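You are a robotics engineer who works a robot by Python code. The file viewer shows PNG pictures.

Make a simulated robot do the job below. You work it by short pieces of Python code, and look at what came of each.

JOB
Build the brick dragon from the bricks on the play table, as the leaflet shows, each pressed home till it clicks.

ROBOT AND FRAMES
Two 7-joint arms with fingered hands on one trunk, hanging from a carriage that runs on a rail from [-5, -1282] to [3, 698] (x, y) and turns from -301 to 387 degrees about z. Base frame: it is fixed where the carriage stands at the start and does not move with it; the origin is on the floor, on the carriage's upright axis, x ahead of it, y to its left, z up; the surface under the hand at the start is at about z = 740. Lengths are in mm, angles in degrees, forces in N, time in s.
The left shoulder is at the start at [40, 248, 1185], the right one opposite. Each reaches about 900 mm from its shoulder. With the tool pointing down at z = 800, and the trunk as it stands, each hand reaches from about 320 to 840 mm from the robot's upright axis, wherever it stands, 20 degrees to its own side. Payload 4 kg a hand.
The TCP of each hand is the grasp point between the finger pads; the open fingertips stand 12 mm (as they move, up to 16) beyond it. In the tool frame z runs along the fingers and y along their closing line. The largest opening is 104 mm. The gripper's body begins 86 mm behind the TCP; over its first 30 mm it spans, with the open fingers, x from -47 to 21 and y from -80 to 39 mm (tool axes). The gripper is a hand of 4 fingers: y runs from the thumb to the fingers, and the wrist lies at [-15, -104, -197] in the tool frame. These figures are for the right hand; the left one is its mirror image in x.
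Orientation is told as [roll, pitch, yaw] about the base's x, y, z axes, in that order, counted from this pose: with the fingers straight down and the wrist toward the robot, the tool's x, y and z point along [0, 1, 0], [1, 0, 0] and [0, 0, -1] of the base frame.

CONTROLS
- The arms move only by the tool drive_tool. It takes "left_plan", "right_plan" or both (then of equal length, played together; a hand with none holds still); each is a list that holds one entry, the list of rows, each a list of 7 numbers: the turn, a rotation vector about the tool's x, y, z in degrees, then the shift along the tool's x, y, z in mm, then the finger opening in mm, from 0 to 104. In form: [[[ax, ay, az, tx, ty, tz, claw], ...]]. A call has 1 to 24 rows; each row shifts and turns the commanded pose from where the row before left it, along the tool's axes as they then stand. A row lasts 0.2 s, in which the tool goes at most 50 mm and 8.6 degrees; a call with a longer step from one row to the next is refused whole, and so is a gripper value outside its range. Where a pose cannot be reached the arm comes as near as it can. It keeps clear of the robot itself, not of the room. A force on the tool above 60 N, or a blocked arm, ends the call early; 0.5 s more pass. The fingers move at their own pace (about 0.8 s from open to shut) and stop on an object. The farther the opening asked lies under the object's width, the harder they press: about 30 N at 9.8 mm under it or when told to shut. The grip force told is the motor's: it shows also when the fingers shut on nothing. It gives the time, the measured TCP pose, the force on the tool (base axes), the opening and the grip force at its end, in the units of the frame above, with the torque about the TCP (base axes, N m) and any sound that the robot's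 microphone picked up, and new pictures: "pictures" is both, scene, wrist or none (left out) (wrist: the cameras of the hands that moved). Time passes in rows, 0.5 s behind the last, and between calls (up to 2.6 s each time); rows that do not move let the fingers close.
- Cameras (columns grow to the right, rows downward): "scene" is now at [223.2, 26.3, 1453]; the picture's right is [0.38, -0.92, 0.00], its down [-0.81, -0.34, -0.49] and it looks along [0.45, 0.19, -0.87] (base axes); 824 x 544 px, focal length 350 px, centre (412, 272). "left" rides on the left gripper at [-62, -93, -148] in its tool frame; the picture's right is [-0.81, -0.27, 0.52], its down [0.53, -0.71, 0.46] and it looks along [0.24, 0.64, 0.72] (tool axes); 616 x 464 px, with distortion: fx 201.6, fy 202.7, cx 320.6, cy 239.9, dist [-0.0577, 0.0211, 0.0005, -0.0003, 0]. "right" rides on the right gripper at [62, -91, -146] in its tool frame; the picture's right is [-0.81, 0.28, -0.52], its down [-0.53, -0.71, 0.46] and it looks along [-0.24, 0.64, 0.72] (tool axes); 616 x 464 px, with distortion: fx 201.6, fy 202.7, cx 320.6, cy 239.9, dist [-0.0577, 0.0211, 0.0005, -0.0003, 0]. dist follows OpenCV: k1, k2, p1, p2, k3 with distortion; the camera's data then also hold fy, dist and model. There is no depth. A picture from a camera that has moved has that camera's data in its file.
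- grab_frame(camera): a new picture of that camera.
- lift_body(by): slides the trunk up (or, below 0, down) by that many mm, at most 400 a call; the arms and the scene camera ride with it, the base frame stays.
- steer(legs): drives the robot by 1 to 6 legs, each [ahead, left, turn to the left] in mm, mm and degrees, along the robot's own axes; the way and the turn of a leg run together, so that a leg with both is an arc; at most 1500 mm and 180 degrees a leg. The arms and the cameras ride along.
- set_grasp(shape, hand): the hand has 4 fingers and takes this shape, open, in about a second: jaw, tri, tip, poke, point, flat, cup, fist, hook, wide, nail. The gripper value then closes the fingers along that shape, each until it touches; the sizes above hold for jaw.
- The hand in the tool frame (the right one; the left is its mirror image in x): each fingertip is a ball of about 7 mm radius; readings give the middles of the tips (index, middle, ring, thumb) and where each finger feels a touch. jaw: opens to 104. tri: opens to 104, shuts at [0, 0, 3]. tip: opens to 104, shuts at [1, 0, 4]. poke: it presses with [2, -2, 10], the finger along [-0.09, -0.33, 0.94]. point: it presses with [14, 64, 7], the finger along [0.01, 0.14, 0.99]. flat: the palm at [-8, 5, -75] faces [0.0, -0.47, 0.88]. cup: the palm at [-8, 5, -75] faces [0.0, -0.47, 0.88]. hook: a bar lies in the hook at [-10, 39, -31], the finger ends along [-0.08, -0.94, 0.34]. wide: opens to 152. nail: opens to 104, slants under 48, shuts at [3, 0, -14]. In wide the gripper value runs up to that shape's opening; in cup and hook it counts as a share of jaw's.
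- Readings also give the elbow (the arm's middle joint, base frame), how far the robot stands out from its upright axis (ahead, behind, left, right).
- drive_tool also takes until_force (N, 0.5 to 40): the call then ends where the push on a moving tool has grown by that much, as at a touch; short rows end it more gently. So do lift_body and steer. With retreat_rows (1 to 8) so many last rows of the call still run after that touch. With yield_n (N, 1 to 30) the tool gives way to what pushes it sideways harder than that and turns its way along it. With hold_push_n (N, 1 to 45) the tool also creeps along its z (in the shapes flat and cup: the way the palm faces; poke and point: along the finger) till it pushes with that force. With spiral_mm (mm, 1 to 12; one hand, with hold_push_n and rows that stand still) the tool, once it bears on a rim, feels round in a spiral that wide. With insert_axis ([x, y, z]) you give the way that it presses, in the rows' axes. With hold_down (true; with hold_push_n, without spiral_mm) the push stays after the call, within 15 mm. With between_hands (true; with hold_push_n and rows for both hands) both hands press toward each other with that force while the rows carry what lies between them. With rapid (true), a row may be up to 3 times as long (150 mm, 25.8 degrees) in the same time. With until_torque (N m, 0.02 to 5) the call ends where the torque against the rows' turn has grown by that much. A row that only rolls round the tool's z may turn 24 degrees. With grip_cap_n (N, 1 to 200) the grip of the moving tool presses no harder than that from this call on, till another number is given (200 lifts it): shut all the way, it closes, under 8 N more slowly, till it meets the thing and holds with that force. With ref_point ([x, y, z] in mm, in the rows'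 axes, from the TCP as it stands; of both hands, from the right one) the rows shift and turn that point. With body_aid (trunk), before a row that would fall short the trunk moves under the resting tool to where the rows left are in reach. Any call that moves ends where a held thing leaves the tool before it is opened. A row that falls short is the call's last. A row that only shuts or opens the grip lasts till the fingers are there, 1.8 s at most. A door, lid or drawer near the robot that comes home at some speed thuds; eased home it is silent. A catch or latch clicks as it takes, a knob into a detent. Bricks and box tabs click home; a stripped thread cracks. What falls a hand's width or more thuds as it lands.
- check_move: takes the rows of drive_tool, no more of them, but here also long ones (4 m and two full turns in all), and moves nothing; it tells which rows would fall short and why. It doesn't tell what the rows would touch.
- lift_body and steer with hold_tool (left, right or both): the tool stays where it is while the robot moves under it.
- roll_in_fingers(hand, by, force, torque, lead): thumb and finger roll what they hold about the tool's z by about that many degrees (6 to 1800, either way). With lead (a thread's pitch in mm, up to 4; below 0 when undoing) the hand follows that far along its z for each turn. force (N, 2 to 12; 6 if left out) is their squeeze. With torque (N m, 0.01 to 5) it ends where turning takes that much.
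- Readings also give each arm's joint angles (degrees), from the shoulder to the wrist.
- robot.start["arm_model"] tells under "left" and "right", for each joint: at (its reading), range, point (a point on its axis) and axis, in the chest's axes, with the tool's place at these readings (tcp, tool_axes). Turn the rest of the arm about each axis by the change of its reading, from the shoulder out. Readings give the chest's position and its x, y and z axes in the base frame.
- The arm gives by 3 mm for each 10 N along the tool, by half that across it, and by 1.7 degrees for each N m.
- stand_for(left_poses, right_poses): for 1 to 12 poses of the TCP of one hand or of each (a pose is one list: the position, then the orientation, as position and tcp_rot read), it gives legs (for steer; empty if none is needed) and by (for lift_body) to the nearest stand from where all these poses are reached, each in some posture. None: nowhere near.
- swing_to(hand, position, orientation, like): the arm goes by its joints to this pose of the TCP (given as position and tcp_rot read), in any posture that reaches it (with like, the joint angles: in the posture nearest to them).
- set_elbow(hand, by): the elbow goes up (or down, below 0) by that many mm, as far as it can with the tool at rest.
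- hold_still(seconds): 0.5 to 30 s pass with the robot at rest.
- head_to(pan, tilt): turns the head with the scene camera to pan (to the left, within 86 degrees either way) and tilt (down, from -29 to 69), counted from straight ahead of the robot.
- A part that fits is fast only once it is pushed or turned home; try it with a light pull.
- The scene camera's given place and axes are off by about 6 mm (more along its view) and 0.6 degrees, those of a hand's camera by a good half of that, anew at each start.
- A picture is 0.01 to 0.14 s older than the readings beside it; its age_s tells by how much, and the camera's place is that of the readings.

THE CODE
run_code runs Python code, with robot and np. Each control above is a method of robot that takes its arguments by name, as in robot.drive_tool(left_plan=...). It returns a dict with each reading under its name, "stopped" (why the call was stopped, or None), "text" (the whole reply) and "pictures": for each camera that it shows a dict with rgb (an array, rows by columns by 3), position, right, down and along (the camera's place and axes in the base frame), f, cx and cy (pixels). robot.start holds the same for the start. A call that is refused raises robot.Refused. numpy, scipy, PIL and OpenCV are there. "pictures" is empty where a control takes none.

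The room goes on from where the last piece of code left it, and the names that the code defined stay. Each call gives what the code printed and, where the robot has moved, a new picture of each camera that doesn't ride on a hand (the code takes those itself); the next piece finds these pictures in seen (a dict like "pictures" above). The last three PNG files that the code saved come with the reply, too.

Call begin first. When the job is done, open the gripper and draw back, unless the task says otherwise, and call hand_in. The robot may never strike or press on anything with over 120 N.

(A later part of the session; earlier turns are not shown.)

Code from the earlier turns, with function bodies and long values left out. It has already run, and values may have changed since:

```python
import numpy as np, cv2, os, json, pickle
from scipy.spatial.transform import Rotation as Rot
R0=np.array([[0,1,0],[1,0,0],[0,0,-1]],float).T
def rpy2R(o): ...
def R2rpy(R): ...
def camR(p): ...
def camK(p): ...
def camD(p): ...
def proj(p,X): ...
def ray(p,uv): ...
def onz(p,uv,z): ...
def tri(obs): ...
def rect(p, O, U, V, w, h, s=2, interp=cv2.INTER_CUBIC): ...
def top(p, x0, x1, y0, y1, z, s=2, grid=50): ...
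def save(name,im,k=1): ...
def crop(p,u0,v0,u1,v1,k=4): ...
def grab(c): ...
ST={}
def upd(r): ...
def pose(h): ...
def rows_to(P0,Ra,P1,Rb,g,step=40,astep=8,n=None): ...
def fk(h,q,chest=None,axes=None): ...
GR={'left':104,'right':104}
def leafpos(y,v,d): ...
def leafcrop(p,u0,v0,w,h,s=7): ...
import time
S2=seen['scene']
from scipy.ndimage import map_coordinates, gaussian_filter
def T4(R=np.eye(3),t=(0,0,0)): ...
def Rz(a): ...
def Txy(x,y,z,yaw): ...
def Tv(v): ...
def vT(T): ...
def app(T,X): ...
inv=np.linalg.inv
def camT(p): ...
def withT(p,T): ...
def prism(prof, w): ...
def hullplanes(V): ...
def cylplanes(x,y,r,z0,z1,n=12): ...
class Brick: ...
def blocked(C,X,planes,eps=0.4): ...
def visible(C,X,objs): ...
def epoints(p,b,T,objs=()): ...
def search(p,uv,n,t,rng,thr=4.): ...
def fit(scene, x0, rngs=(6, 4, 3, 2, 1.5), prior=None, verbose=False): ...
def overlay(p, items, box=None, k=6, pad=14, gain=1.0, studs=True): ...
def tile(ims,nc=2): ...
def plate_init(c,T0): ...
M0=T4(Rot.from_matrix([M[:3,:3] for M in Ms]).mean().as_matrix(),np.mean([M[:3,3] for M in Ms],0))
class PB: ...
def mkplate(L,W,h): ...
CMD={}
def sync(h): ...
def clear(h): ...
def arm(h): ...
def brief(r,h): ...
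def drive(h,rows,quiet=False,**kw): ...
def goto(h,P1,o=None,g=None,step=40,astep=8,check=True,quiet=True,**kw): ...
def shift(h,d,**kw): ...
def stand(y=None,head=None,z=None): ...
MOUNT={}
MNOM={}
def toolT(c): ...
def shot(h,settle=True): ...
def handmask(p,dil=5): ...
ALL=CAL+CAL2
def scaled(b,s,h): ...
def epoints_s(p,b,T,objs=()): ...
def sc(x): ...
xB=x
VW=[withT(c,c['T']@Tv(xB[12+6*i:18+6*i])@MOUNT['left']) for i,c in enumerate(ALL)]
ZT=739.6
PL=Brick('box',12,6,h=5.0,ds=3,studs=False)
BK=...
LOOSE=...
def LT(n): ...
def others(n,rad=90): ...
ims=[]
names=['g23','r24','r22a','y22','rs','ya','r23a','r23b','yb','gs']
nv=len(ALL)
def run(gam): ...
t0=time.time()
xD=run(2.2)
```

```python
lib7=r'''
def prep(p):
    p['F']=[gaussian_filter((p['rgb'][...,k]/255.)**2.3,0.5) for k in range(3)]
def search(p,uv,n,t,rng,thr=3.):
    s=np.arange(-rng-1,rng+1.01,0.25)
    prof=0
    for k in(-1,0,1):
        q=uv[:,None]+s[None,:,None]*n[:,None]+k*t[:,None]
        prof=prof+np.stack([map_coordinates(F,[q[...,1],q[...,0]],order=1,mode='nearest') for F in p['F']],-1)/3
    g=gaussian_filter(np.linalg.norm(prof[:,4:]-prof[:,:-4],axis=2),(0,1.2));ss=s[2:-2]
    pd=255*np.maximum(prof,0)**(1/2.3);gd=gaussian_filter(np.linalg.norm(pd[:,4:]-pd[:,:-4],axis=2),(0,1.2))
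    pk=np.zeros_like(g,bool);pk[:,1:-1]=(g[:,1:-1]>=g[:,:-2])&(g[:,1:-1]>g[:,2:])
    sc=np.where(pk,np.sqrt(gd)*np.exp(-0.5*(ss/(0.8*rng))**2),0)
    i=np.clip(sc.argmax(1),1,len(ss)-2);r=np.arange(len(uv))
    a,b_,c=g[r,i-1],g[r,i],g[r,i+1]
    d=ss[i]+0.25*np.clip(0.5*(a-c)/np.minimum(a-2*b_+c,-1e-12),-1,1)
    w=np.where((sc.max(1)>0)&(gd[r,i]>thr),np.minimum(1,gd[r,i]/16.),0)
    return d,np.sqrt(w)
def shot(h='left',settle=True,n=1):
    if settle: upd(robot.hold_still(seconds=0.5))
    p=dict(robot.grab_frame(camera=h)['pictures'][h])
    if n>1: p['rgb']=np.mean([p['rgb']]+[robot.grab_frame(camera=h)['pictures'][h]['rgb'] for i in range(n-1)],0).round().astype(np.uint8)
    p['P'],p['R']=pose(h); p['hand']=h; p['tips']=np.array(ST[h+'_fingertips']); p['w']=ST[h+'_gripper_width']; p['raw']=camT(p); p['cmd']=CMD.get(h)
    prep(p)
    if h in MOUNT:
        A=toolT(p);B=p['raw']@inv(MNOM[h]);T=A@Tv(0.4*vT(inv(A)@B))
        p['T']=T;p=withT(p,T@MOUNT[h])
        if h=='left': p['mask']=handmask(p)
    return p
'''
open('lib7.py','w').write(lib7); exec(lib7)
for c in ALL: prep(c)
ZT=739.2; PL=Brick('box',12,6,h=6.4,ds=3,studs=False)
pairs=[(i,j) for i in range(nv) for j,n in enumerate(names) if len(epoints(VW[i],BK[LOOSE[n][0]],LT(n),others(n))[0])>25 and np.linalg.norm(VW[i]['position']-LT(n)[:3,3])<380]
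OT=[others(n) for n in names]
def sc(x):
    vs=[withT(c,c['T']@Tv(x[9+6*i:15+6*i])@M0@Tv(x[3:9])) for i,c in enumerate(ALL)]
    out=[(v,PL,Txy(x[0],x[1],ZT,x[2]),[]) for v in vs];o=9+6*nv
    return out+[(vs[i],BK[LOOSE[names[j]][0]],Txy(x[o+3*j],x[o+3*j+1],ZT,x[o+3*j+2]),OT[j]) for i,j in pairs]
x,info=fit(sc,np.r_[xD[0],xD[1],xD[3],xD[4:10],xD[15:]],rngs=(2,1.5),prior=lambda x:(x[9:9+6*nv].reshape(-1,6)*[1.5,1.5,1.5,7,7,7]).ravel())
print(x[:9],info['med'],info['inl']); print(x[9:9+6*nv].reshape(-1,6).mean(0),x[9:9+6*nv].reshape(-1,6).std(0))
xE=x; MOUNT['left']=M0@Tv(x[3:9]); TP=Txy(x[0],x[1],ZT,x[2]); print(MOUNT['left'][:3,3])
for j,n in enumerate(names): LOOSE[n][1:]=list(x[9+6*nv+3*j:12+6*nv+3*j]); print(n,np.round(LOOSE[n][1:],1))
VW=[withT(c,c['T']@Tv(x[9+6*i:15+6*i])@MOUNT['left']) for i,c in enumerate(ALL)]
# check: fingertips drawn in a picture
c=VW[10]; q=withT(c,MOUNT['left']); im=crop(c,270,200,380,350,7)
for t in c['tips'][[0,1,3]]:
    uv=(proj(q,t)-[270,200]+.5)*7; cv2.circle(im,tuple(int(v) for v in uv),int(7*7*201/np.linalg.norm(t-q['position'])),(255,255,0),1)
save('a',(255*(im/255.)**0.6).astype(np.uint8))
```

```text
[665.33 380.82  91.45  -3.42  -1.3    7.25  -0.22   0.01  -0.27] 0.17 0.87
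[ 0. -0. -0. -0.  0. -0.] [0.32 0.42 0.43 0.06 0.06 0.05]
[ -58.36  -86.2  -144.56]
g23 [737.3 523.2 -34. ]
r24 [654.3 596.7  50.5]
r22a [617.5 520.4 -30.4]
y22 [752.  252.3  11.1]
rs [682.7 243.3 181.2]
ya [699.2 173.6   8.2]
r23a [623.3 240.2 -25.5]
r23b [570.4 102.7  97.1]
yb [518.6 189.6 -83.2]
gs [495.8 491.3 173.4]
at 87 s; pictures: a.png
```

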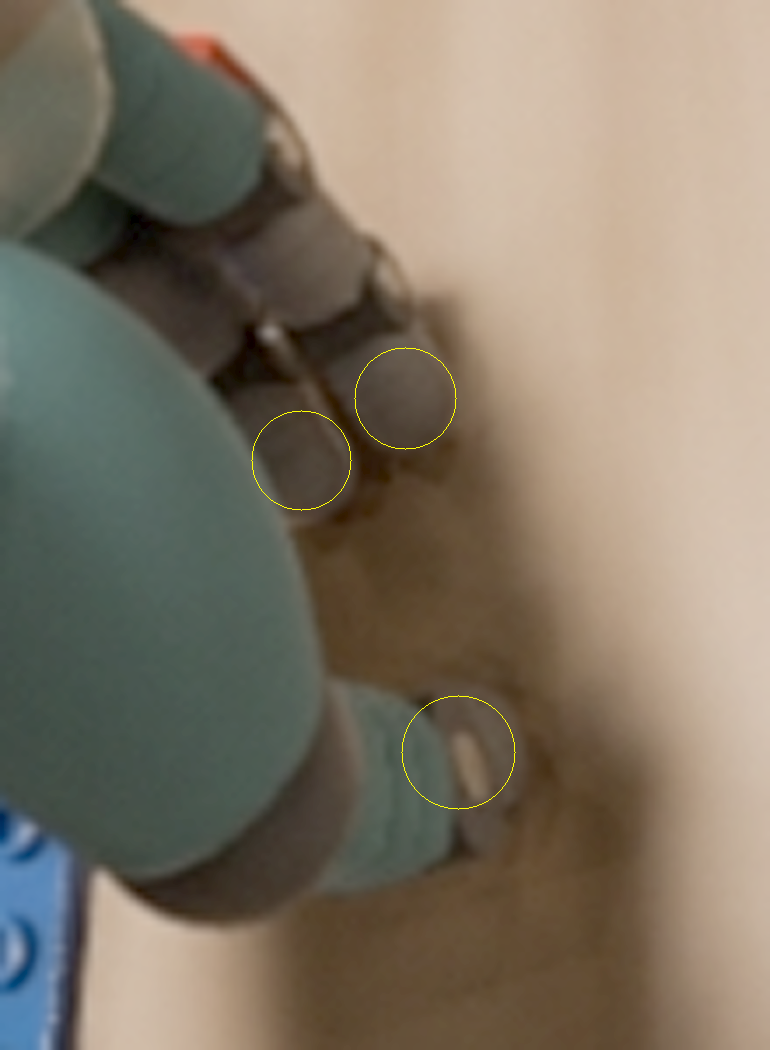

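```python
lib8=r'''
PLACED=[]  # (name, brick, T in the plate's frame)
def asm(T): return [(PL,T)]+[(b,T@Tl) for n,b,Tl in PLACED]
def locate(n,ps,rngs=(5,4,3,2,1.5),show=True):
    v=LOOSE[n];b=BK[v[0]];o=others(n)
    x,info=fit(lambda x:[(c,b,Txy(x[0],x[1],ZT,x[2]),o) for c in ps],v[1:],rngs=rngs,prior=lambda x:[0.01*(x[2]-v[3])])
    print('locate',n,x.round(1),'moved',(x-v[1:]).round(1),info); LOOSE[n][1:]=list(x)
    return [overlay(c,[(b,LT(n),o)],k=6,gain=1.3) for c in ps]
def gpose(n,psi,hz=13.5,ox=0.,yoff=0.6):
    # TCP pose: tip centres hz above the underside, ox along the brick's own x
    T=LT(n);R=rpy2R([0,0,psi]);P=app(T,np.array([ox,0,hz+3.6]))+R[:,1]*yoff
    return P,R
def near_psi(n,psi):
    th=LOOSE[n][3];return psi+((th+90-psi+90)%180-90)
'''
open('lib8.py','w').write(lib8); exec(lib8)
stand(z=1410)
psi=near_psi('g23',56);P,R=gpose('g23',psi)
goto('left',P+R@[35,0,-70],R,g=46); arm('left')
A=shot(); ims=locate('g23',[A])
psi=near_psi('g23',56);P,R=gpose('g23',psi)
goto('left',P+[0,0,32],R); B=shot(); ims+=locate('g23',[B]); print(vT(inv(T4(R,P))@B['T']))
save('a',tile(ims)); arm('left')
```

```text
stand [0.7, 441.3, -59.6] 1410.8
  q [-4.5, 11.8, 38.2, 79.2, -25.0, -76.0, 83.1] elbow [ 309.  578. 1094.] leaflet 105 span 560
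locate g23 [736.5 521.5 -34. ] moved [-0.8 -1.7  0. ] {'n': 111, 'med': 0.1, 'inl': 1.0, 'sd': array([0.11, 0.11, 0.37])}
locate g23 [736.8 522.  -34. ] moved [ 0.3  0.6 -0. ] {'n': 81, 'med': 0.12, 'inl': 0.88, 'sd': array([0.14, 0.17, 0.53])}
[  0.12  -1.23 -33.2   -0.19  -0.2    0.11]
  q [3.6, 15.7, 35.7, 63.1, -27.7, -69.6, 87.5] elbow [ 349.  550. 1103.] leaflet 135 span 608
at 93 s; pictures: scene, a.png
```

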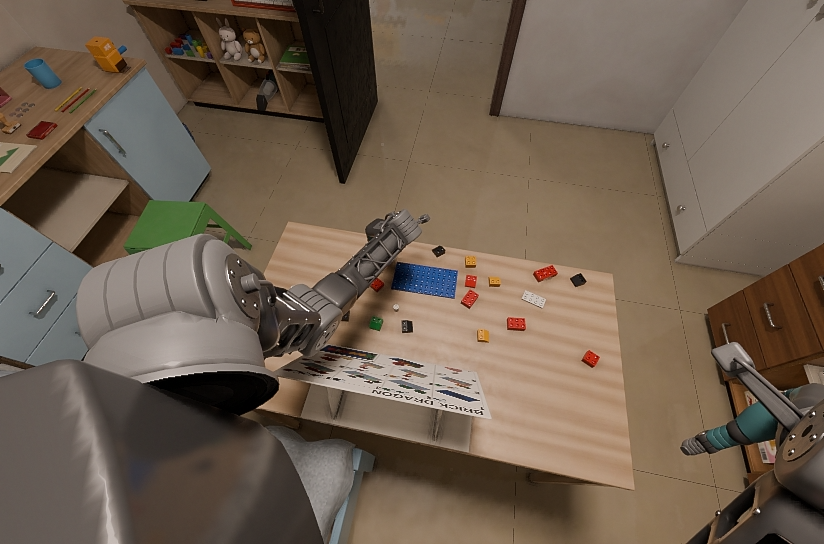

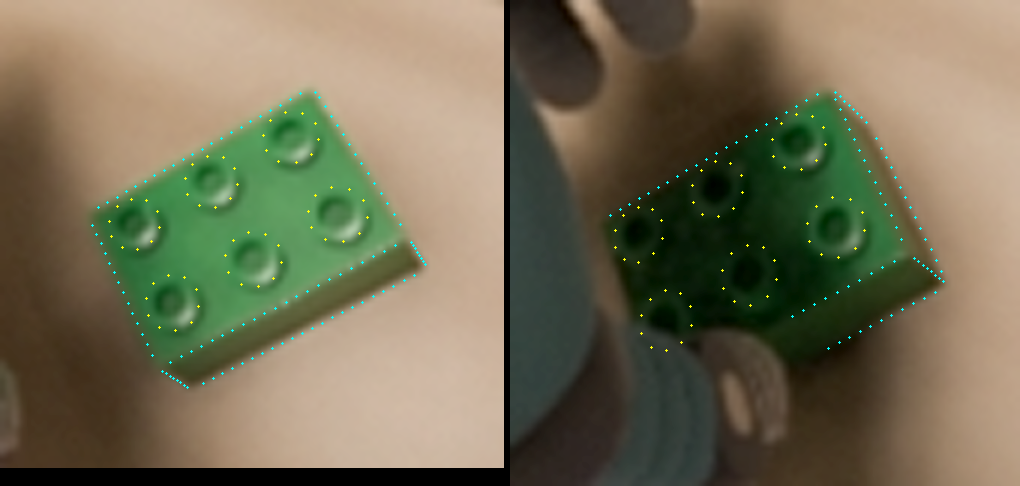

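```python
P,R=gpose('g23',near_psi('g23',56))
r=goto('left',P,R,step=8,until_force=4,quiet=False)
C=shot(); ims=locate('g23',[C],rngs=(3,2,1.5)); print(vT(inv(T4(R,P))@C['T']))
r=drive('left',[[0,0,0,0,0,0,g] for g in (40,36,32,28,22,22,22)],grip_cap_n=25); print(r['left_fingertips'])
D=shot(); ims+=locate('g23',[D],rngs=(3,2,1.5))
H0=inv(D['T'])@LT('g23'); print('in hand',H0[:3,3],R2rpy(R0@H0[:3,:3]@R0))
r=shift('left',[0,0,50],step=10,quiet=False)
E=shot()
def inhand(p,b,H0,prior=(0.3,0.3,1.,0.3,0.3,0.1),rngs=(3,2,1.5)):
    x,info=fit(lambda x:[(p,b,p['T']@H0@Tv(x),[])],np.zeros(6),rngs=rngs,prior=lambda x:x*prior)
    print('in hand change',x,info); return H0@Tv(x)
H=inhand(E,BK['b23'],H0); ims.append(overlay(E,[(BK['b23'],E['T']@H,[])],gain=1.3))
save('a',tile(ims,3))
```

```text
left P [737.0, 523.4, 755.3] o [-0.1, -0.2, 55.9] F [-0.1, -0.3, -0.1] M [-0.02, 0.01, 0.0] w 44.4 gf 0.1 stop None
locate g23 [736.  521.4 -33.7] moved [-0.8 -0.7  0.3] {'n': 58, 'med': 0.09, 'inl': 0.9, 'sd': array([0.15, 0.2 , 0.54])}
[ 0.39  0.62  0.32 -0.16 -0.22  0.12]
left P [737.4, 523.1, 755.7] o [-0.2, -0.2, 55.9] F [0.1, 0.4, -0.2] M [0.0, 0.0, -0.03] w 27.3 gf 16.0 stop None
    | left_mean force: [0.01, 0.26, 0.05]
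    | left_touch: [[-8.0, 17.6, 4.1], [8.5, 17.4, 4.3], -, [0.0, -14.5, 1.2]]
    | right_mean force: [0.02, -0.09, -0.09]
[[-7.7, 21.2, 4.6], [9.1, 22.4, 4.0], [24.9, -5.3, -64.8], [-0.1, -18.1, 2.0]]
locate g23 [737.6 523.8 -33.4] moved [1.7 2.4 0.3] {'n': 52, 'med': 0.08, 'inl': 0.9, 'sd': array([0.17, 0.25, 0.57])}
in hand [-0.09  0.69 16.68] [ -0.16   0.22 -89.29]
left P [738.1, 521.1, 805.0] o [0.1, 0.1, 55.9] F [-0.8, 0.2, 0.4] M [0.05, -0.02, 0.0] w 27.6 gf 18.5 stop None
    | left_touch: [[-9.0, 16.5, 4.5], [8.9, 16.7, 4.5], -, [0.1, -14.7, 1.2]]
in hand change [-0.22  0.63 -0.03  0.13  0.51  0.21] {'n': 60, 'med': 0.16, 'inl': 0.95, 'sd': array([0.24, 0.53, 0.67, 1.07, 0.7 , 0.52])}
at 100 s; pictures: scene, a.png
```

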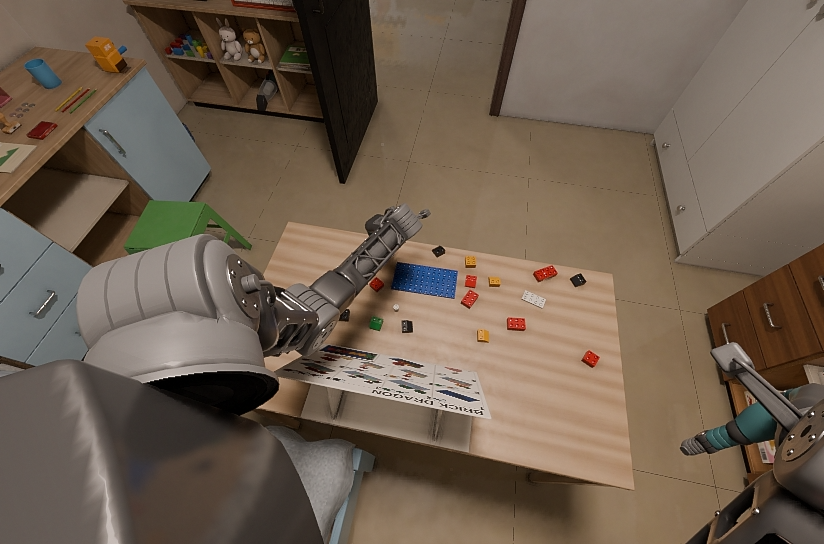

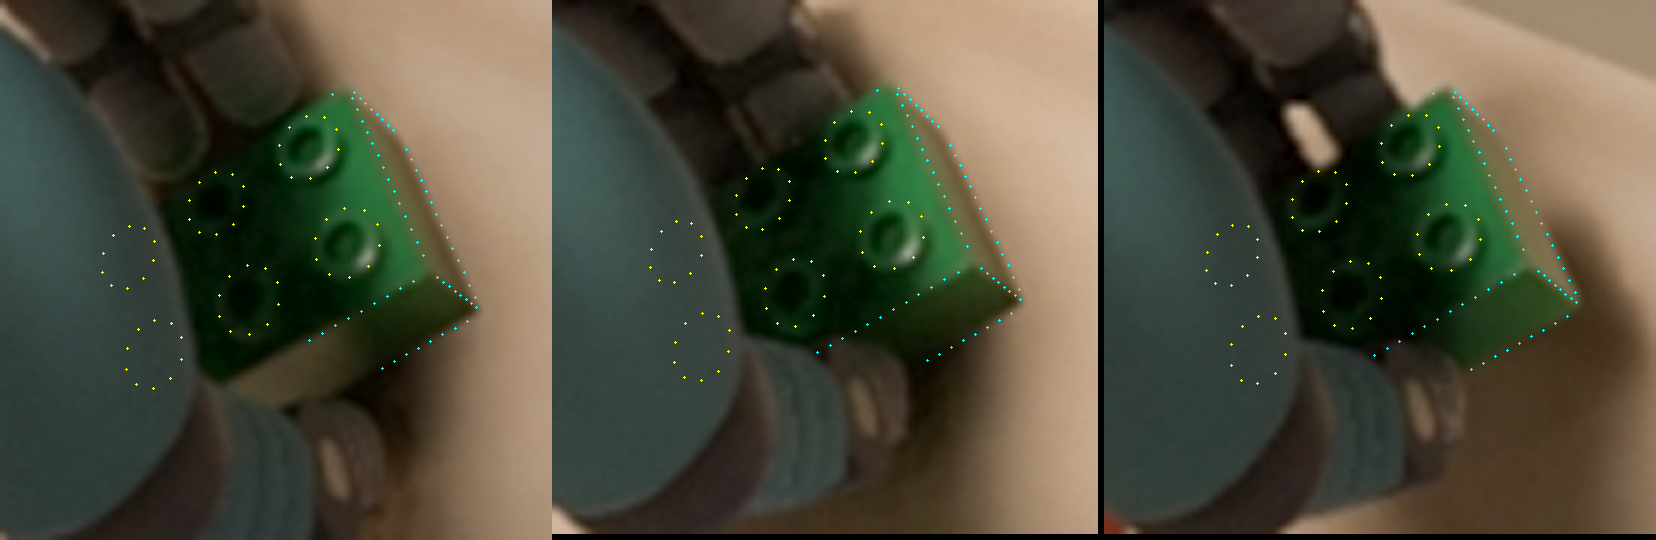

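```python
lib9=r'''
def inhand(p,b,H0,prior=(0.3,0.5,1.2,0.5,0.5,0.1),rngs=(3,2,1.5),quiet=False):
    x,info=fit(lambda x:[(p,b,p['T']@H0@Tv(x),[])],np.zeros(6),rngs=rngs,prior=lambda x:x*prior)
    if not quiet: print('in hand change',x,info['n'],info['med'],info['inl'])
    return H0@Tv(x)
def fitasm(p,occ=(),rngs=(3,2,1.5),quiet=False):
    lo=[(BK[v[0]],LT(k)) for k,v in LOOSE.items() if np.hypot(v[1]-TP[0,3],v[2]-TP[1,3])<170]
    def sc(x):
        A=asm(TP@Tv(x));return [(p,b,T,[a for j,a in enumerate(A) if j!=i]+list(occ)+(lo if i==0 else [])) for i,(b,T) in enumerate(A)]
    x,info=fit(sc,np.zeros(6),rngs=rngs,prior=lambda x:x*[0.1,0.1,1.2,6,6,0.1])
    if not quiet: print('plate',x,info['n'],info['med'],info['inl'],info['sd'])
    return TP@Tv(x),sc(x)
def measure(p,quiet=False,hprior=None):
    b=HELD['b']
    H=inhand(p,b,HELD['H'],quiet=quiet) if hprior is None else inhand(p,b,HELD['H'],prior=hprior,quiet=quiet)
    Tb=p['T']@H
    Tp,S=fitasm(p,[(b,Tb)],quiet=quiet)
    Tt=Tp@HELD['Tl'];e=vT(inv(Tt)@Tb)
    print('brick from its seat (own axes)',e)
    uv=proj(p,Tb[:3,3]);box=[uv[0]-70,uv[1]-95,uv[0]+90,uv[1]+75]
    im=overlay(p,[(b,Tb,[])]+[s[1:] for s in S],box=box,k=5,gain=1.4,studs=False)
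    return dict(H=H,Tp=Tp,Tt=Tt,Tb=Tb,e=e,im=im,p=p)
def correct(m,up,tilt=True,h='left',**kw):
    # move so that the brick lies 'up' mm over its seat
    Td=m['Tt']@T4(t=[0,0,up]);Tb=m['Tb']
    if not tilt:
        Td=Td@T4(Rot.from_rotvec(np.radians([m['e'][3],m['e'][4],0])).as_matrix())
    D=inv(m['p']['T'])@Td@inv(m['H'])
    P,R=CMD[h];Tn=T4(R,P)@D
    return goto(h,Tn[:3,3],Tn[:3,:3],**kw)
def over(up,**kw):
    T=TP@HELD['Tl']@T4(t=[0,0,up])@inv(HELD['H']);return goto('left',T[:3,3],T[:3,:3],**kw)
'''
open('lib9.py','w').write(lib9); exec(lib9)
HELD=dict(n='g23',b=BK['b23'],H=H,Tl=Txy(-72,0,6.4,180)); del LOOSE['g23']
over(50); arm('left'); over(10,step=15); arm('left')
m=measure(shot()); save('a',m['im'])
```

```text
q [-2.5, 12.9, 13.1, 80.3, -16.8, -56.7, 56.7] elbow [ 313.  559. 1095.] leaflet 108 span 557
  q [-0.1, 12.5, 12.6, 71.6, -19.3, -50.7, 59.4] elbow [ 317.  546. 1095.] leaflet 110 span 585
in hand change [-0.19  0.48 -0.03  0.35  0.32 -0.04] 63 0.11 0.97
plate [ 0.19  1.03 -0.02  0.01 -0.04 -0.02] 204 0.46 0.62 [0.17 0.11 0.32 0.11 0.11 0.08]
brick from its seat (own axes) [-0.05  1.69 12.47  0.1   0.33  0.02]
at 104 s; pictures: scene, a.png
```

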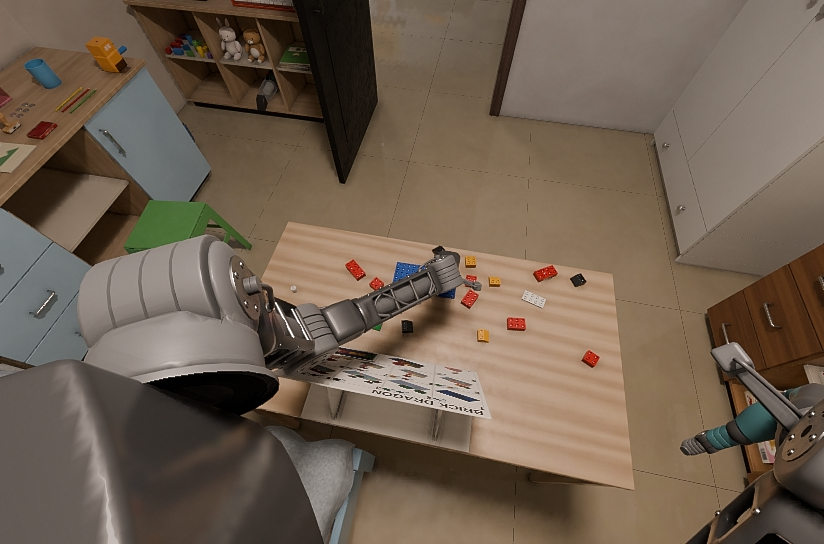

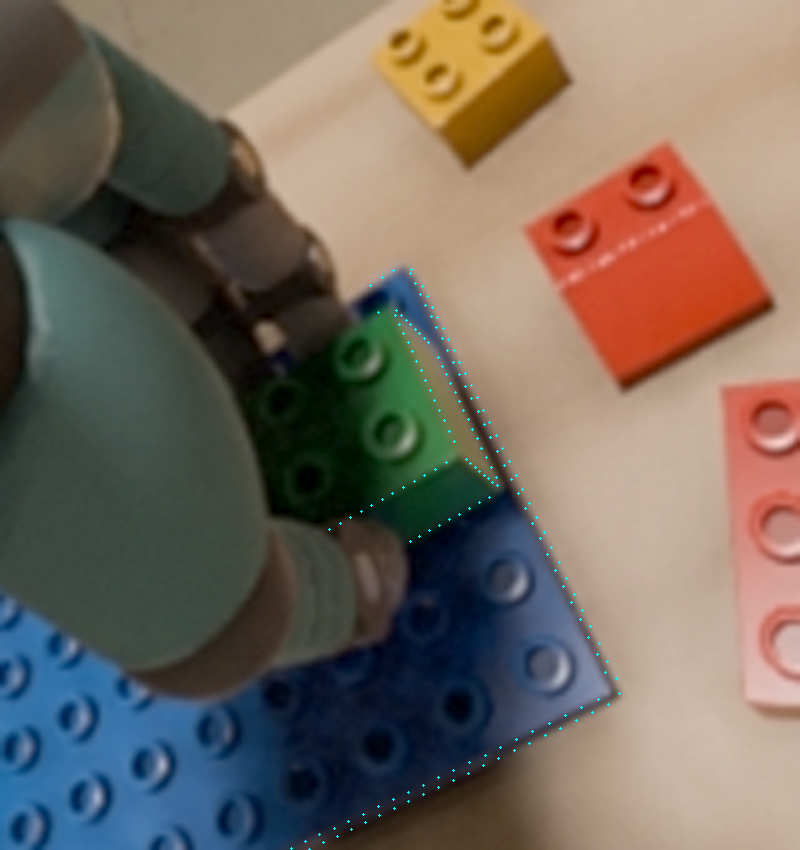

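```python
correct(m,6.5); m=measure(shot()); ims=[m['im']]
print(vT(inv(TP@HELD['Tl'])@m['Tb']))
r=shift('left',[0,0,-9],step=0.75,until_force=4,quiet=False)
m2=measure(shot()); ims.append(m2['im']); print(ST['left_mean force'],ST['left_moment'])
save('a',tile(ims))
```

```text
in hand change [-0.39  0.61  0.02  0.36  0.8  -0.1 ] 63 0.1 0.92
plate [ 0.04  0.55  0.52  0.02 -0.06  0.05] 197 0.32 0.61 [0.15 0.11 0.32 0.11 0.11 0.08]
brick from its seat (own axes) [-0.63 -0.22  5.18  0.18  0.81 -0.06]
[-0.66 -0.71  5.62  0.16  0.87 -0.01]
left P [666.5, 309.2, 765.0] o [-0.7, 0.2, 0.7] F [0.4, 1.3, 0.3] M [0.02, 0.0, -0.02] w 27.8 gf 17.4 stop stopped in row 5 (left hand): the force on the tool changed by as much as was asked; the commanded pose now lies on the row's line, as far along as the tool got
    | left_touch: [[-8.2, 17.5, 4.0], [8.1, 17.2, 3.2], -, [0.3, -14.0, 3.2]]
    | stopped in row 5 (left hand): the force on the tool changed by as much as was asked; the commanded pose now lies on the row's line, as far along as the tool got
in hand change [-0.09  0.33  0.04  0.05  1.43  0.08] 62 0.14 0.87
plate [-0.45 -0.12  0.05  0.02 -0.03  0.08] 195 0.27 0.62 [0.15 0.11 0.32 0.11 0.11 0.08]
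brick from its seat (own axes) [-0.85  0.42  2.8  -0.17  1.48  0.15]
[-0.33, 0.58, 0.9] [0.02, 0.0, -0.01]
at 107 s; pictures: scene, a.png
```

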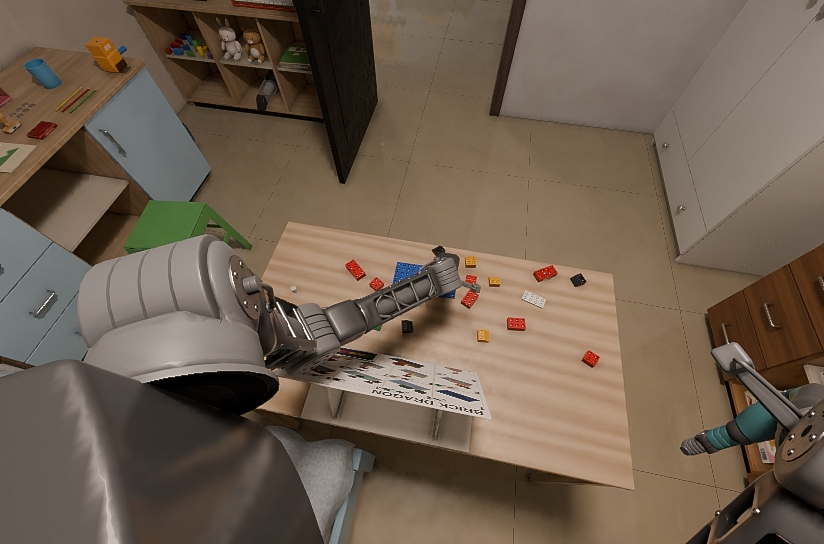

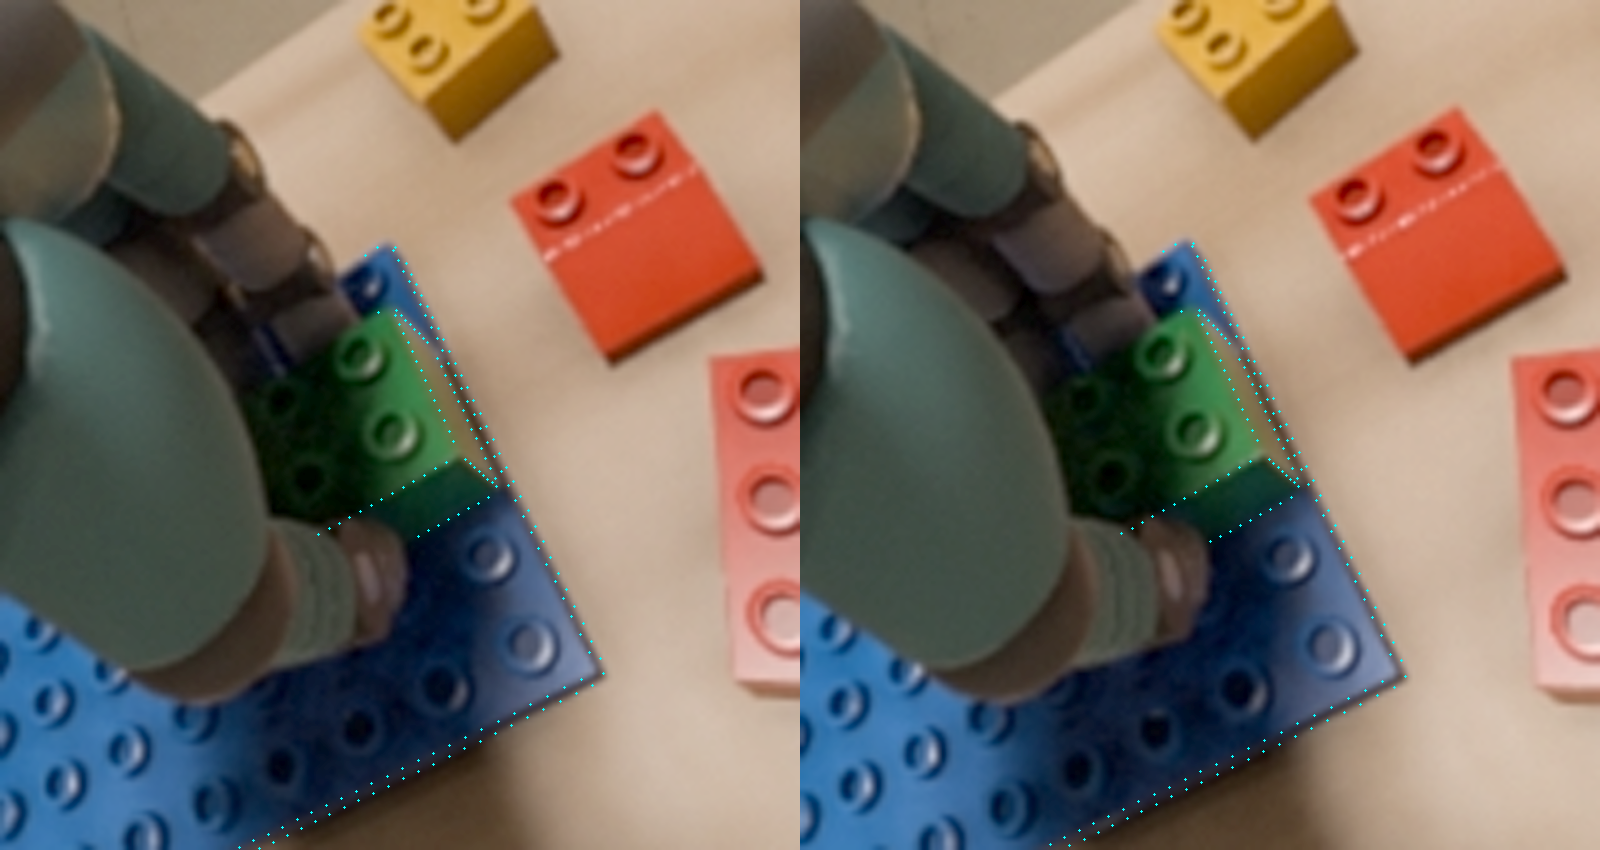

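```python
g=GR['left']
r=drive('left',[[0,0,0,0,0,0,g]]*8,hold_push_n=20); print(r['left_fingertips'])
m3=measure(shot(),hprior=(0.3,0.3,0.5,0.3,0.3,0.1)); print(ST['left_mean force'],ST['left_moment'],ST['left_position']); save('a',m3['im'])
```

```text
left P [666.6, 307.5, 762.0] o [-1.0, 0.0, 0.6] F [-5.1, 2.4, 17.7] M [0.01, 0.19, 0.04] w 28.8 gf 20.4 stop None
    | left_mean force: [-4.71, 2.42, 16.68]
    | left_touch: [[-9.3, 15.6, 3.2], [9.1, 16.2, 3.5], -, [0.5, -16.2, 4.1]]
    | right_mean force: [-0.04, 0.13, -0.12]
[[-8.0, 20.2, 2.9], [8.9, 19.4, 3.8], [25.4, -3.8, -66.2], [-0.6, -20.7, 2.2]]
in hand change [ 0.19 -1.38 -0.33 -0.38 -0.93 -0.38] 61 0.13 0.82
plate [-0.48  0.99  0.31  0.02 -0.03  0.05] 177 0.23 0.63 [0.15 0.11 0.32 0.11 0.11 0.08]
brick from its seat (own axes) [ 1.18  0.41 -0.87 -0.36 -1.17 -0.36]
[-5.09, 2.15, 18.2] [0.03, 0.24, 0.06] [666.6, 307.5, 762.0]
at 109 s; pictures: scene, a.png
```

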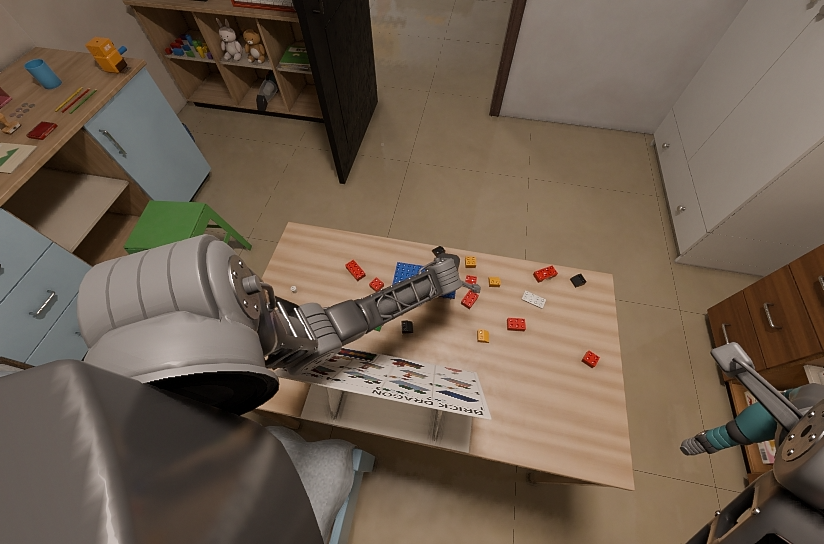

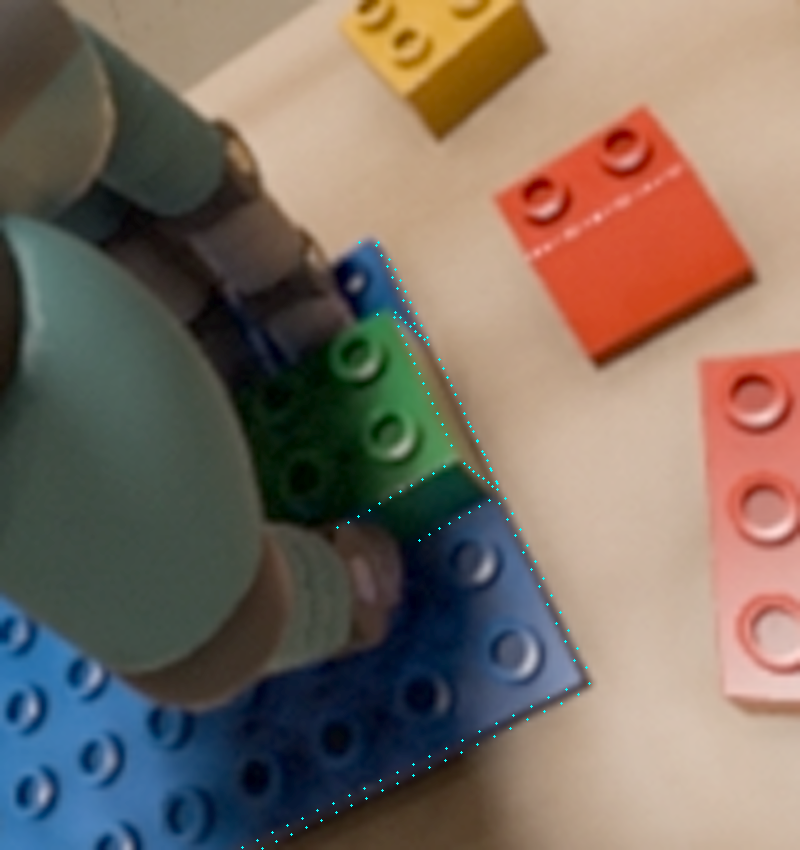

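```python
r=drive('left',[[0,0,0,0,0,0,16]]*3,grip_cap_n=40)
r=drive('left',[[0,0,0,0,0,0,16]]*10,hold_push_n=32); print(r['left_fingertips'])
m3=measure(shot(),hprior=(0.3,0.3,0.5,0.3,0.3,0.1)); print(ST['left_mean force'],ST['left_moment'],ST['left_position']); save('a',m3['im'])
```

```text
left P [666.5, 307.7, 761.9] o [-1.0, 0.0, 0.6] F [-5.2, 3.3, 18.8] M [0.0, 0.22, 0.1] w 26.3 gf 29.9 stop None
    | left_mean force: [-4.95, 2.06, 18.1]
    | left_touch: [[-9.0, 16.1, 3.1], [8.4, 16.1, 1.3], -, [-0.8, -17.3, 4.7]]
    | right_mean force: [0.07, -0.21, 0.14]
left P [669.0, 308.1, 761.4] o [-1.1, 0.4, 0.6] F [-10.1, 5.3, 33.7] M [-0.03, 0.55, 0.1] w 26.4 gf 29.9 stop None
    | left_mean force: [-9.47, 5.04, 31.14]
    | left_touch: [[-7.6, 15.0, 2.3], [8.6, 14.6, 1.9], -, [-0.9, -19.2, 4.9]]
    | right_mean force: [0.01, 0.1, 0.0]
[[-7.7, 19.4, 2.7], [8.9, 18.2, 2.2], [25.4, -3.8, -66.2], [1.0, -20.8, 1.8]]
in hand change [-0.05 -1.67 -0.38  0.23 -0.9  -0.37] 52 0.14 0.83
plate [ 0.31 -0.59  0.46  0.01 -0.05 -0.09] 189 0.31 0.6 [0.15 0.11 0.32 0.11 0.11 0.08]
brick from its seat (own axes) [ 1.08  0.56 -1.36 -0.22 -1.3  -0.24]
[-9.4, 5.37, 33.02] [-0.03, 0.54, 0.09] [669.0, 308.1, 761.4]
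at 113 s; pictures: scene, a.png
```

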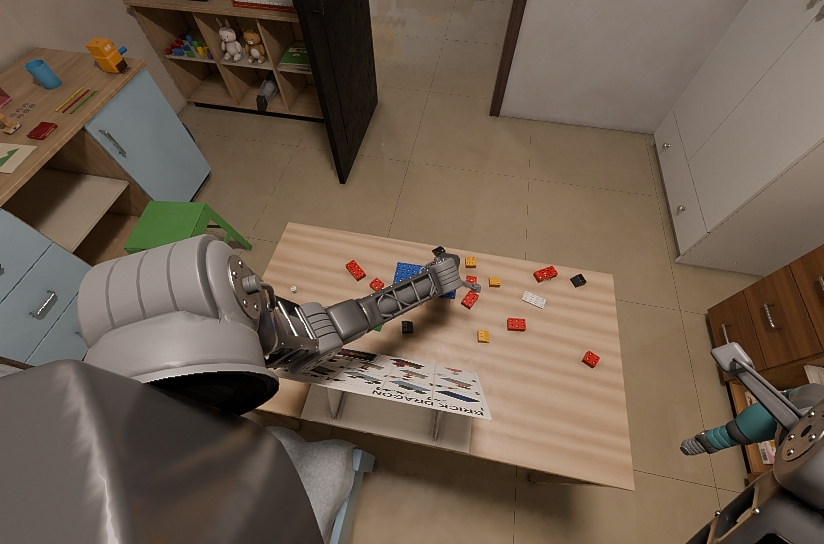

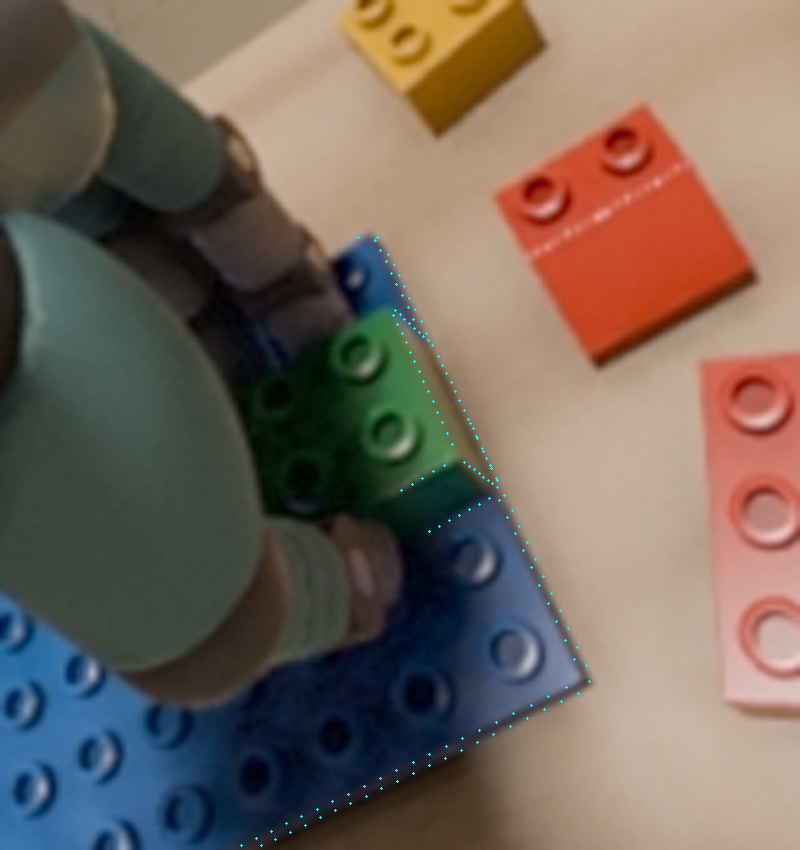

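```python
print([k for k in ST.keys()])
r=upd(robot.hold_still(seconds=0.5)); print(r['text'])
```

```text
['stopped', 'text', 'clock', 'left_position', 'left_tcp_rot', 'left_wrist_force', 'left_moment', 'left_gripper_width', 'left_gripper_force', 'left_shape', 'left_fingertips', 'left_joint angles', 'left_elbow', 'right_position', 'right_tcp_rot', 'right_wrist_force', 'right_moment', 'right_gripper_width', 'right_gripper_force', 'right_shape', 'right_fingertips', 'right_joint angles', 'right_elbow', 'trunk travel left (down, up)', 'robot x, y, heading', 'stands out', 'chest position', 'chest axes', 'head pan, tilt', 'arm_model', "left joints allow a turn about the tool's z of", 'left_mean force', 'right_mean force', 'left_touch', 'stopped in row 11 (left hand)', 'stopped in row 5 (left hand)']
clock: 113.1
left_position: [669.1, 308.1, 761.4]
left_tcp_rot: [-1.1, 0.4, 0.5]
left_wrist_force: [-9.5, 5.2, 33.2]
left_mean force: [-9.71, 5.46, 32.64]
left_moment: [-0.03, 0.55, 0.11]
left_gripper_width: 26.4
left_gripper_force: 29.8
left_shape: tri
left_fingertips: [[-7.7, 19.4, 2.7], [8.9, 18.2, 2.2], [25.4, -3.8, -66.2], [1.0, -20.8, 1.8]]
left_touch: [[-7.3, 14.8, 3.0], [9.6, 14.6, 2.0], -, [-1.0, -18.5, 4.7]]
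left_joint angles: [1.3, 12.3, 12.6, 67.8, -19.9, -47.9, 60.2]
left_elbow: [322.7, 540.2, 1095.9]
right_position: [266.9, -16.7, 1260.9]
right_tcp_rot: [0.0, 0.0, -59.5]
right_wrist_force: [1.4, -0.3, 0.3]
right_mean force: [-0.29, 0.01, 0.08]
right_moment: [0.02, -0.01, -0.04]
right_gripper_width: 103.8
right_gripper_force: 0.1
right_shape: jaw
right_fingertips: [[6.7, 57.9, 3.3], [-11.2, 58.5, 3.6], [-27.9, 58.5, -0.2], [0.1, -58.8, 2.1]]
right_joint angles: [40.5, -9.7, -30.1, 107.5, -7.3, -115.2, 27.7]
right_elbow: [-15.5, 123.1, 1185.5]
trunk travel left (down, up): [-532.0, 231.0]
robot x, y, heading: [0.7, 441.3, -59.6]
stands out: [606.0, 94.0, 567.0, 313.0]
chest position: [2.1, 442.8, 1410.0]
chest axes: [[0.5075, -0.8617, 0.0001], [0.8617, 0.5075, 0.0009], [-0.0008, -0.0004, 1.0]]
head pan, tilt: [70.1, 60.0]
at 113 s; pictures: scene
```

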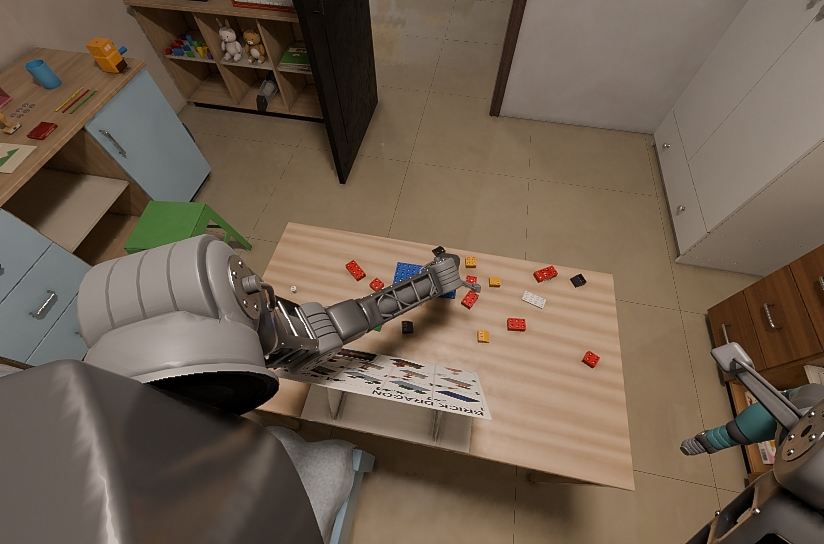

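```python
SOUNDS=[]
def upd(r):
    for k,v in r.items():
        if k not in('pictures',): ST[k]=v
    for ln in r.get('text','').split('\n'):
        if any(w in ln.lower() for w in('sound','click','heard','thud','microphone')): SOUNDS.append((r.get('clock'),ln)); print('  ** SOUND',r.get('clock'),ln)
    return r
for i in range(5):
    f=ST['left_wrist_force'][2]
    if f<3: break
    r=drive('left',[[0,0,0,0,0,-min(3,0.25*f)/2,16]]*2+[[0,0,0,0,0,0,16]]*2)
r=drive('left',[[0,0,0,0,0,0,46]]*3)
sync('left'); shift('left',[0,0,35],step=10)
Tb0=TP@HELD['Tl']; V=[]
for o,t in [([0,0,0],[-35,25,45]),([0,0,-70],[-35,25,45])]:
    R=rpy2R(o); goto('left',Tb0[:3,3]-R@np.array(t,float)+[0,0,15],R); V.append(shot())
save('a',tile([crop(v,320,190,480,350,5) for v in V]))
```

```text
left P [669.3, 308.0, 761.5] o [-1.3, 0.4, 0.6] F [-7.1, 3.6, 25.4] M [0.0, 0.44, 0.06] w 25.9 gf 30.3 stop None
    | left_mean force: [-6.69, 3.43, 24.95]
    | left_touch: [[-8.0, 15.6, 3.2], [9.4, 15.0, 2.2], -, [0.2, -19.5, 4.6]]
    | right_mean force: [0.26, 0.25, -0.09]
  !! off by [ 0.16 -0.12 -5.8 ] [-0.2 -0.2  0. ]
left P [669.2, 308.1, 761.6] o [-1.3, 0.2, 0.6] F [-3.4, 2.4, 18.1] M [-0.02, 0.32, 0.03] w 25.9 gf 30.0 stop None
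    | left_mean force: [-4.22, 2.5, 18.88]
    | left_touch: [[-8.2, 16.3, 3.0], [8.4, 14.4, 2.1], -, [0.2, -18.1, 3.7]]
    | right_mean force: [-0.1, -0.41, -0.39]
left P [668.9, 308.3, 761.8] o [-1.2, 0.1, 0.6] F [-0.8, -0.2, 8.9] M [0.0, 0.11, 0.03] w 26.1 gf 30.2 stop None
    | left_mean force: [-0.89, 0.53, 9.16]
    | left_touch: [[-9.4, 15.6, 4.1], [7.9, 16.4, 2.2], -, [-0.5, -15.6, 3.5]]
    | right_mean force: [-0.15, -0.22, -0.33]
left P [667.7, 307.1, 763.1] o [-1.1, 0.0, 0.6] F [1.9, 1.2, 5.3] M [0.08, 0.06, 0.05] w 25.4 gf 29.2 stop None
    | left_mean force: [0.18, 0.3, 4.89]
    | left_touch: [[-8.9, 15.7, 3.9], [7.8, 16.3, 3.1], -, [0.8, -15.0, 2.5]]
    | right_mean force: [-0.18, -0.09, 0.02]
  !! off by [-1.12 -0.35 -5.05] [-0.1  0.2  0. ]
left P [668.1, 307.9, 763.1] o [-1.1, 0.1, 0.6] F [1.0, -0.2, 1.9] M [0.0, -0.03, 0.02] w 25.3 gf 28.5 stop None
    | left_mean force: [0.92, -0.15, 2.8]
    | left_touch: [[-9.0, 15.8, 3.1], [7.8, 16.2, 2.9], -, [0.4, -14.8, 2.7]]
    | right_mean force: [0.05, 0.29, 0.42]
left P [666.2, 309.3, 760.6] o [-1.1, 0.1, 0.6] F [0.8, -0.4, 1.5] M [-0.01, 0.06, 0.0] w 45.1 gf 0.0 stop None
    | left_mean force: [0.2, -0.06, 1.59]
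    | left_touch: [-, -, -, [-1.2, -33.0, 11.1]]
    | right_mean force: [-0.05, 0.15, 0.06]
at 126 s; pictures: scene, a.png
```

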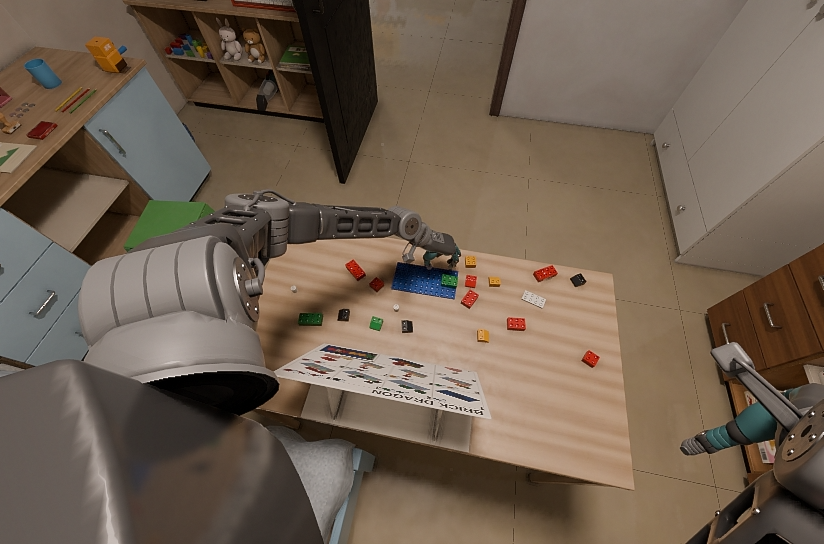

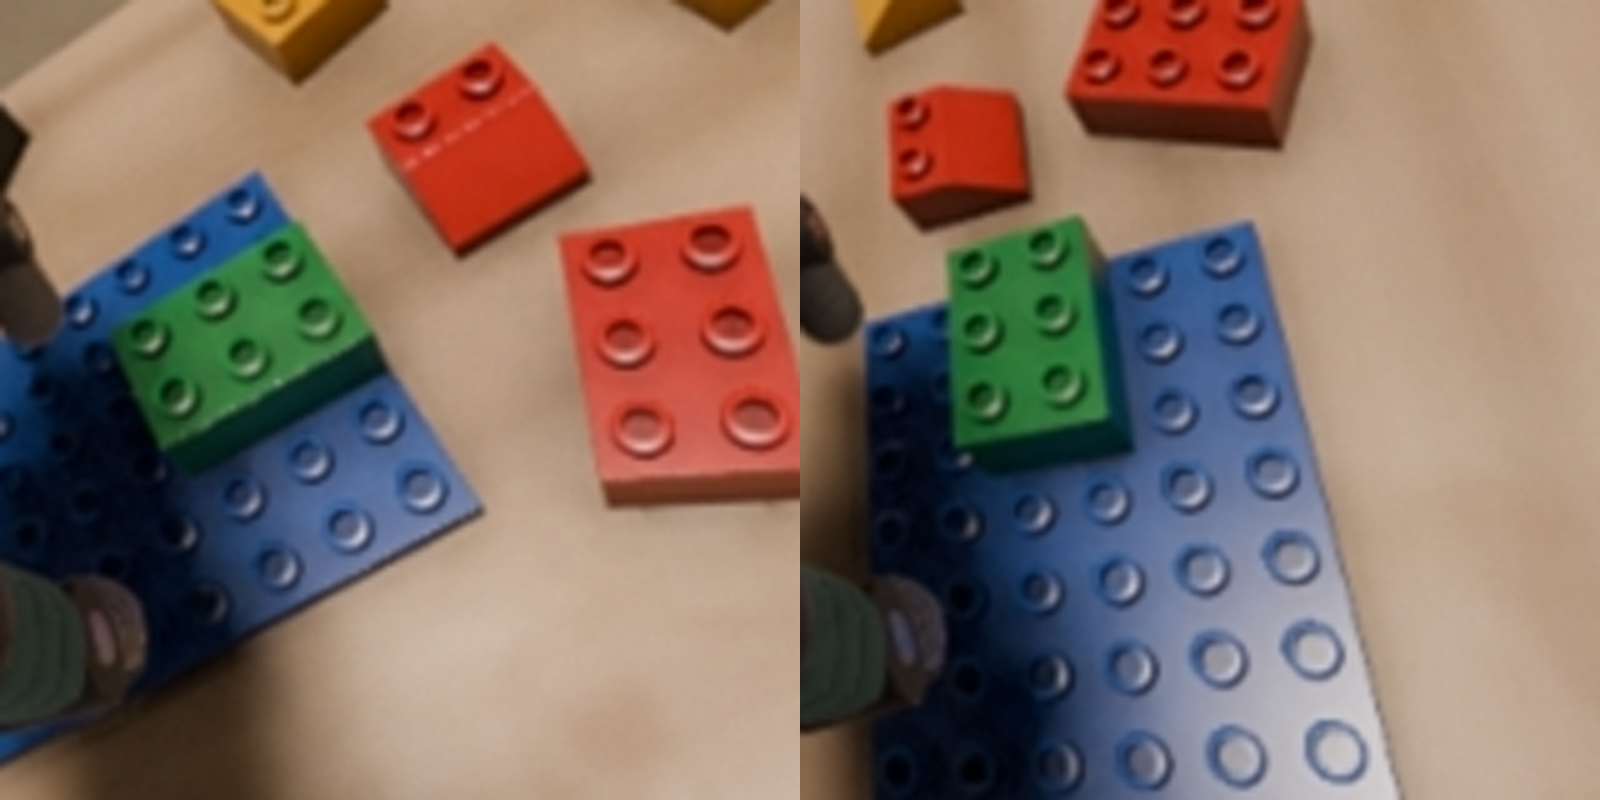

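```python
R=rpy2R([0,-25,-20]); goto('left',Tb0[:3,3]-R@np.array([-45,25,45.])+[0,0,15],R); arm('left'); V.append(shot())
def seat(V,b,Tl,show=True,k=6):
    nv=len(V)
    def sc(x):
        out=[]
        for i,p in enumerate(V):
            Tp=TP@Tv([x[6],x[7],0,0,0,x[8]])@Tv(x[9+6*i:15+6*i]); A=asm(Tp)+[(b,Tp@Tl@Tv(x[:6]))]
            out+=[(p,bb,T,[a for j,a in enumerate(A) if j!=k]) for k,(bb,T) in enumerate(A)]
        return out
    x,info=fit(sc,np.zeros(9+6*nv),rngs=(4,3,2,1.5),prior=lambda x:np.r_[x[:9]*0.05,(x[9:].reshape(-1,6)*[1.2,1.2,1.2,6,6,6]).ravel()])
    print('seat',x[:6],'sd',info['sd'][:6],'plate',x[6:9],info['med'],info['inl'])
    S=sc(x);n=len(S)//nv
    return x,[overlay(V[i],[s[1:] for s in S[n*i:n*i+n]][::-1],k=k,gain=1.4,pad=22) for i in range(nv)]
x,ims=seat(V,HELD['b'],HELD['Tl']); save('a',tile(ims,3)); save('b',crop(V[2],330,190,480,330,7))
```

```text
!! near the leaflet 42
  q [-11.1, -9.6, 38.5, 82.3, -5.0, -5.7, 4.3] elbow [ 186.  549. 1088.] leaflet 42 span 550
seat [-0.13  0.08  1.35 -0.32  3.8   0.29] sd [0.17 0.18 0.25 0.37 0.38 0.28] plate [-1.35  0.59 -0.77] 0.15 0.88
at 128 s; pictures: scene, a.png, b.png
```

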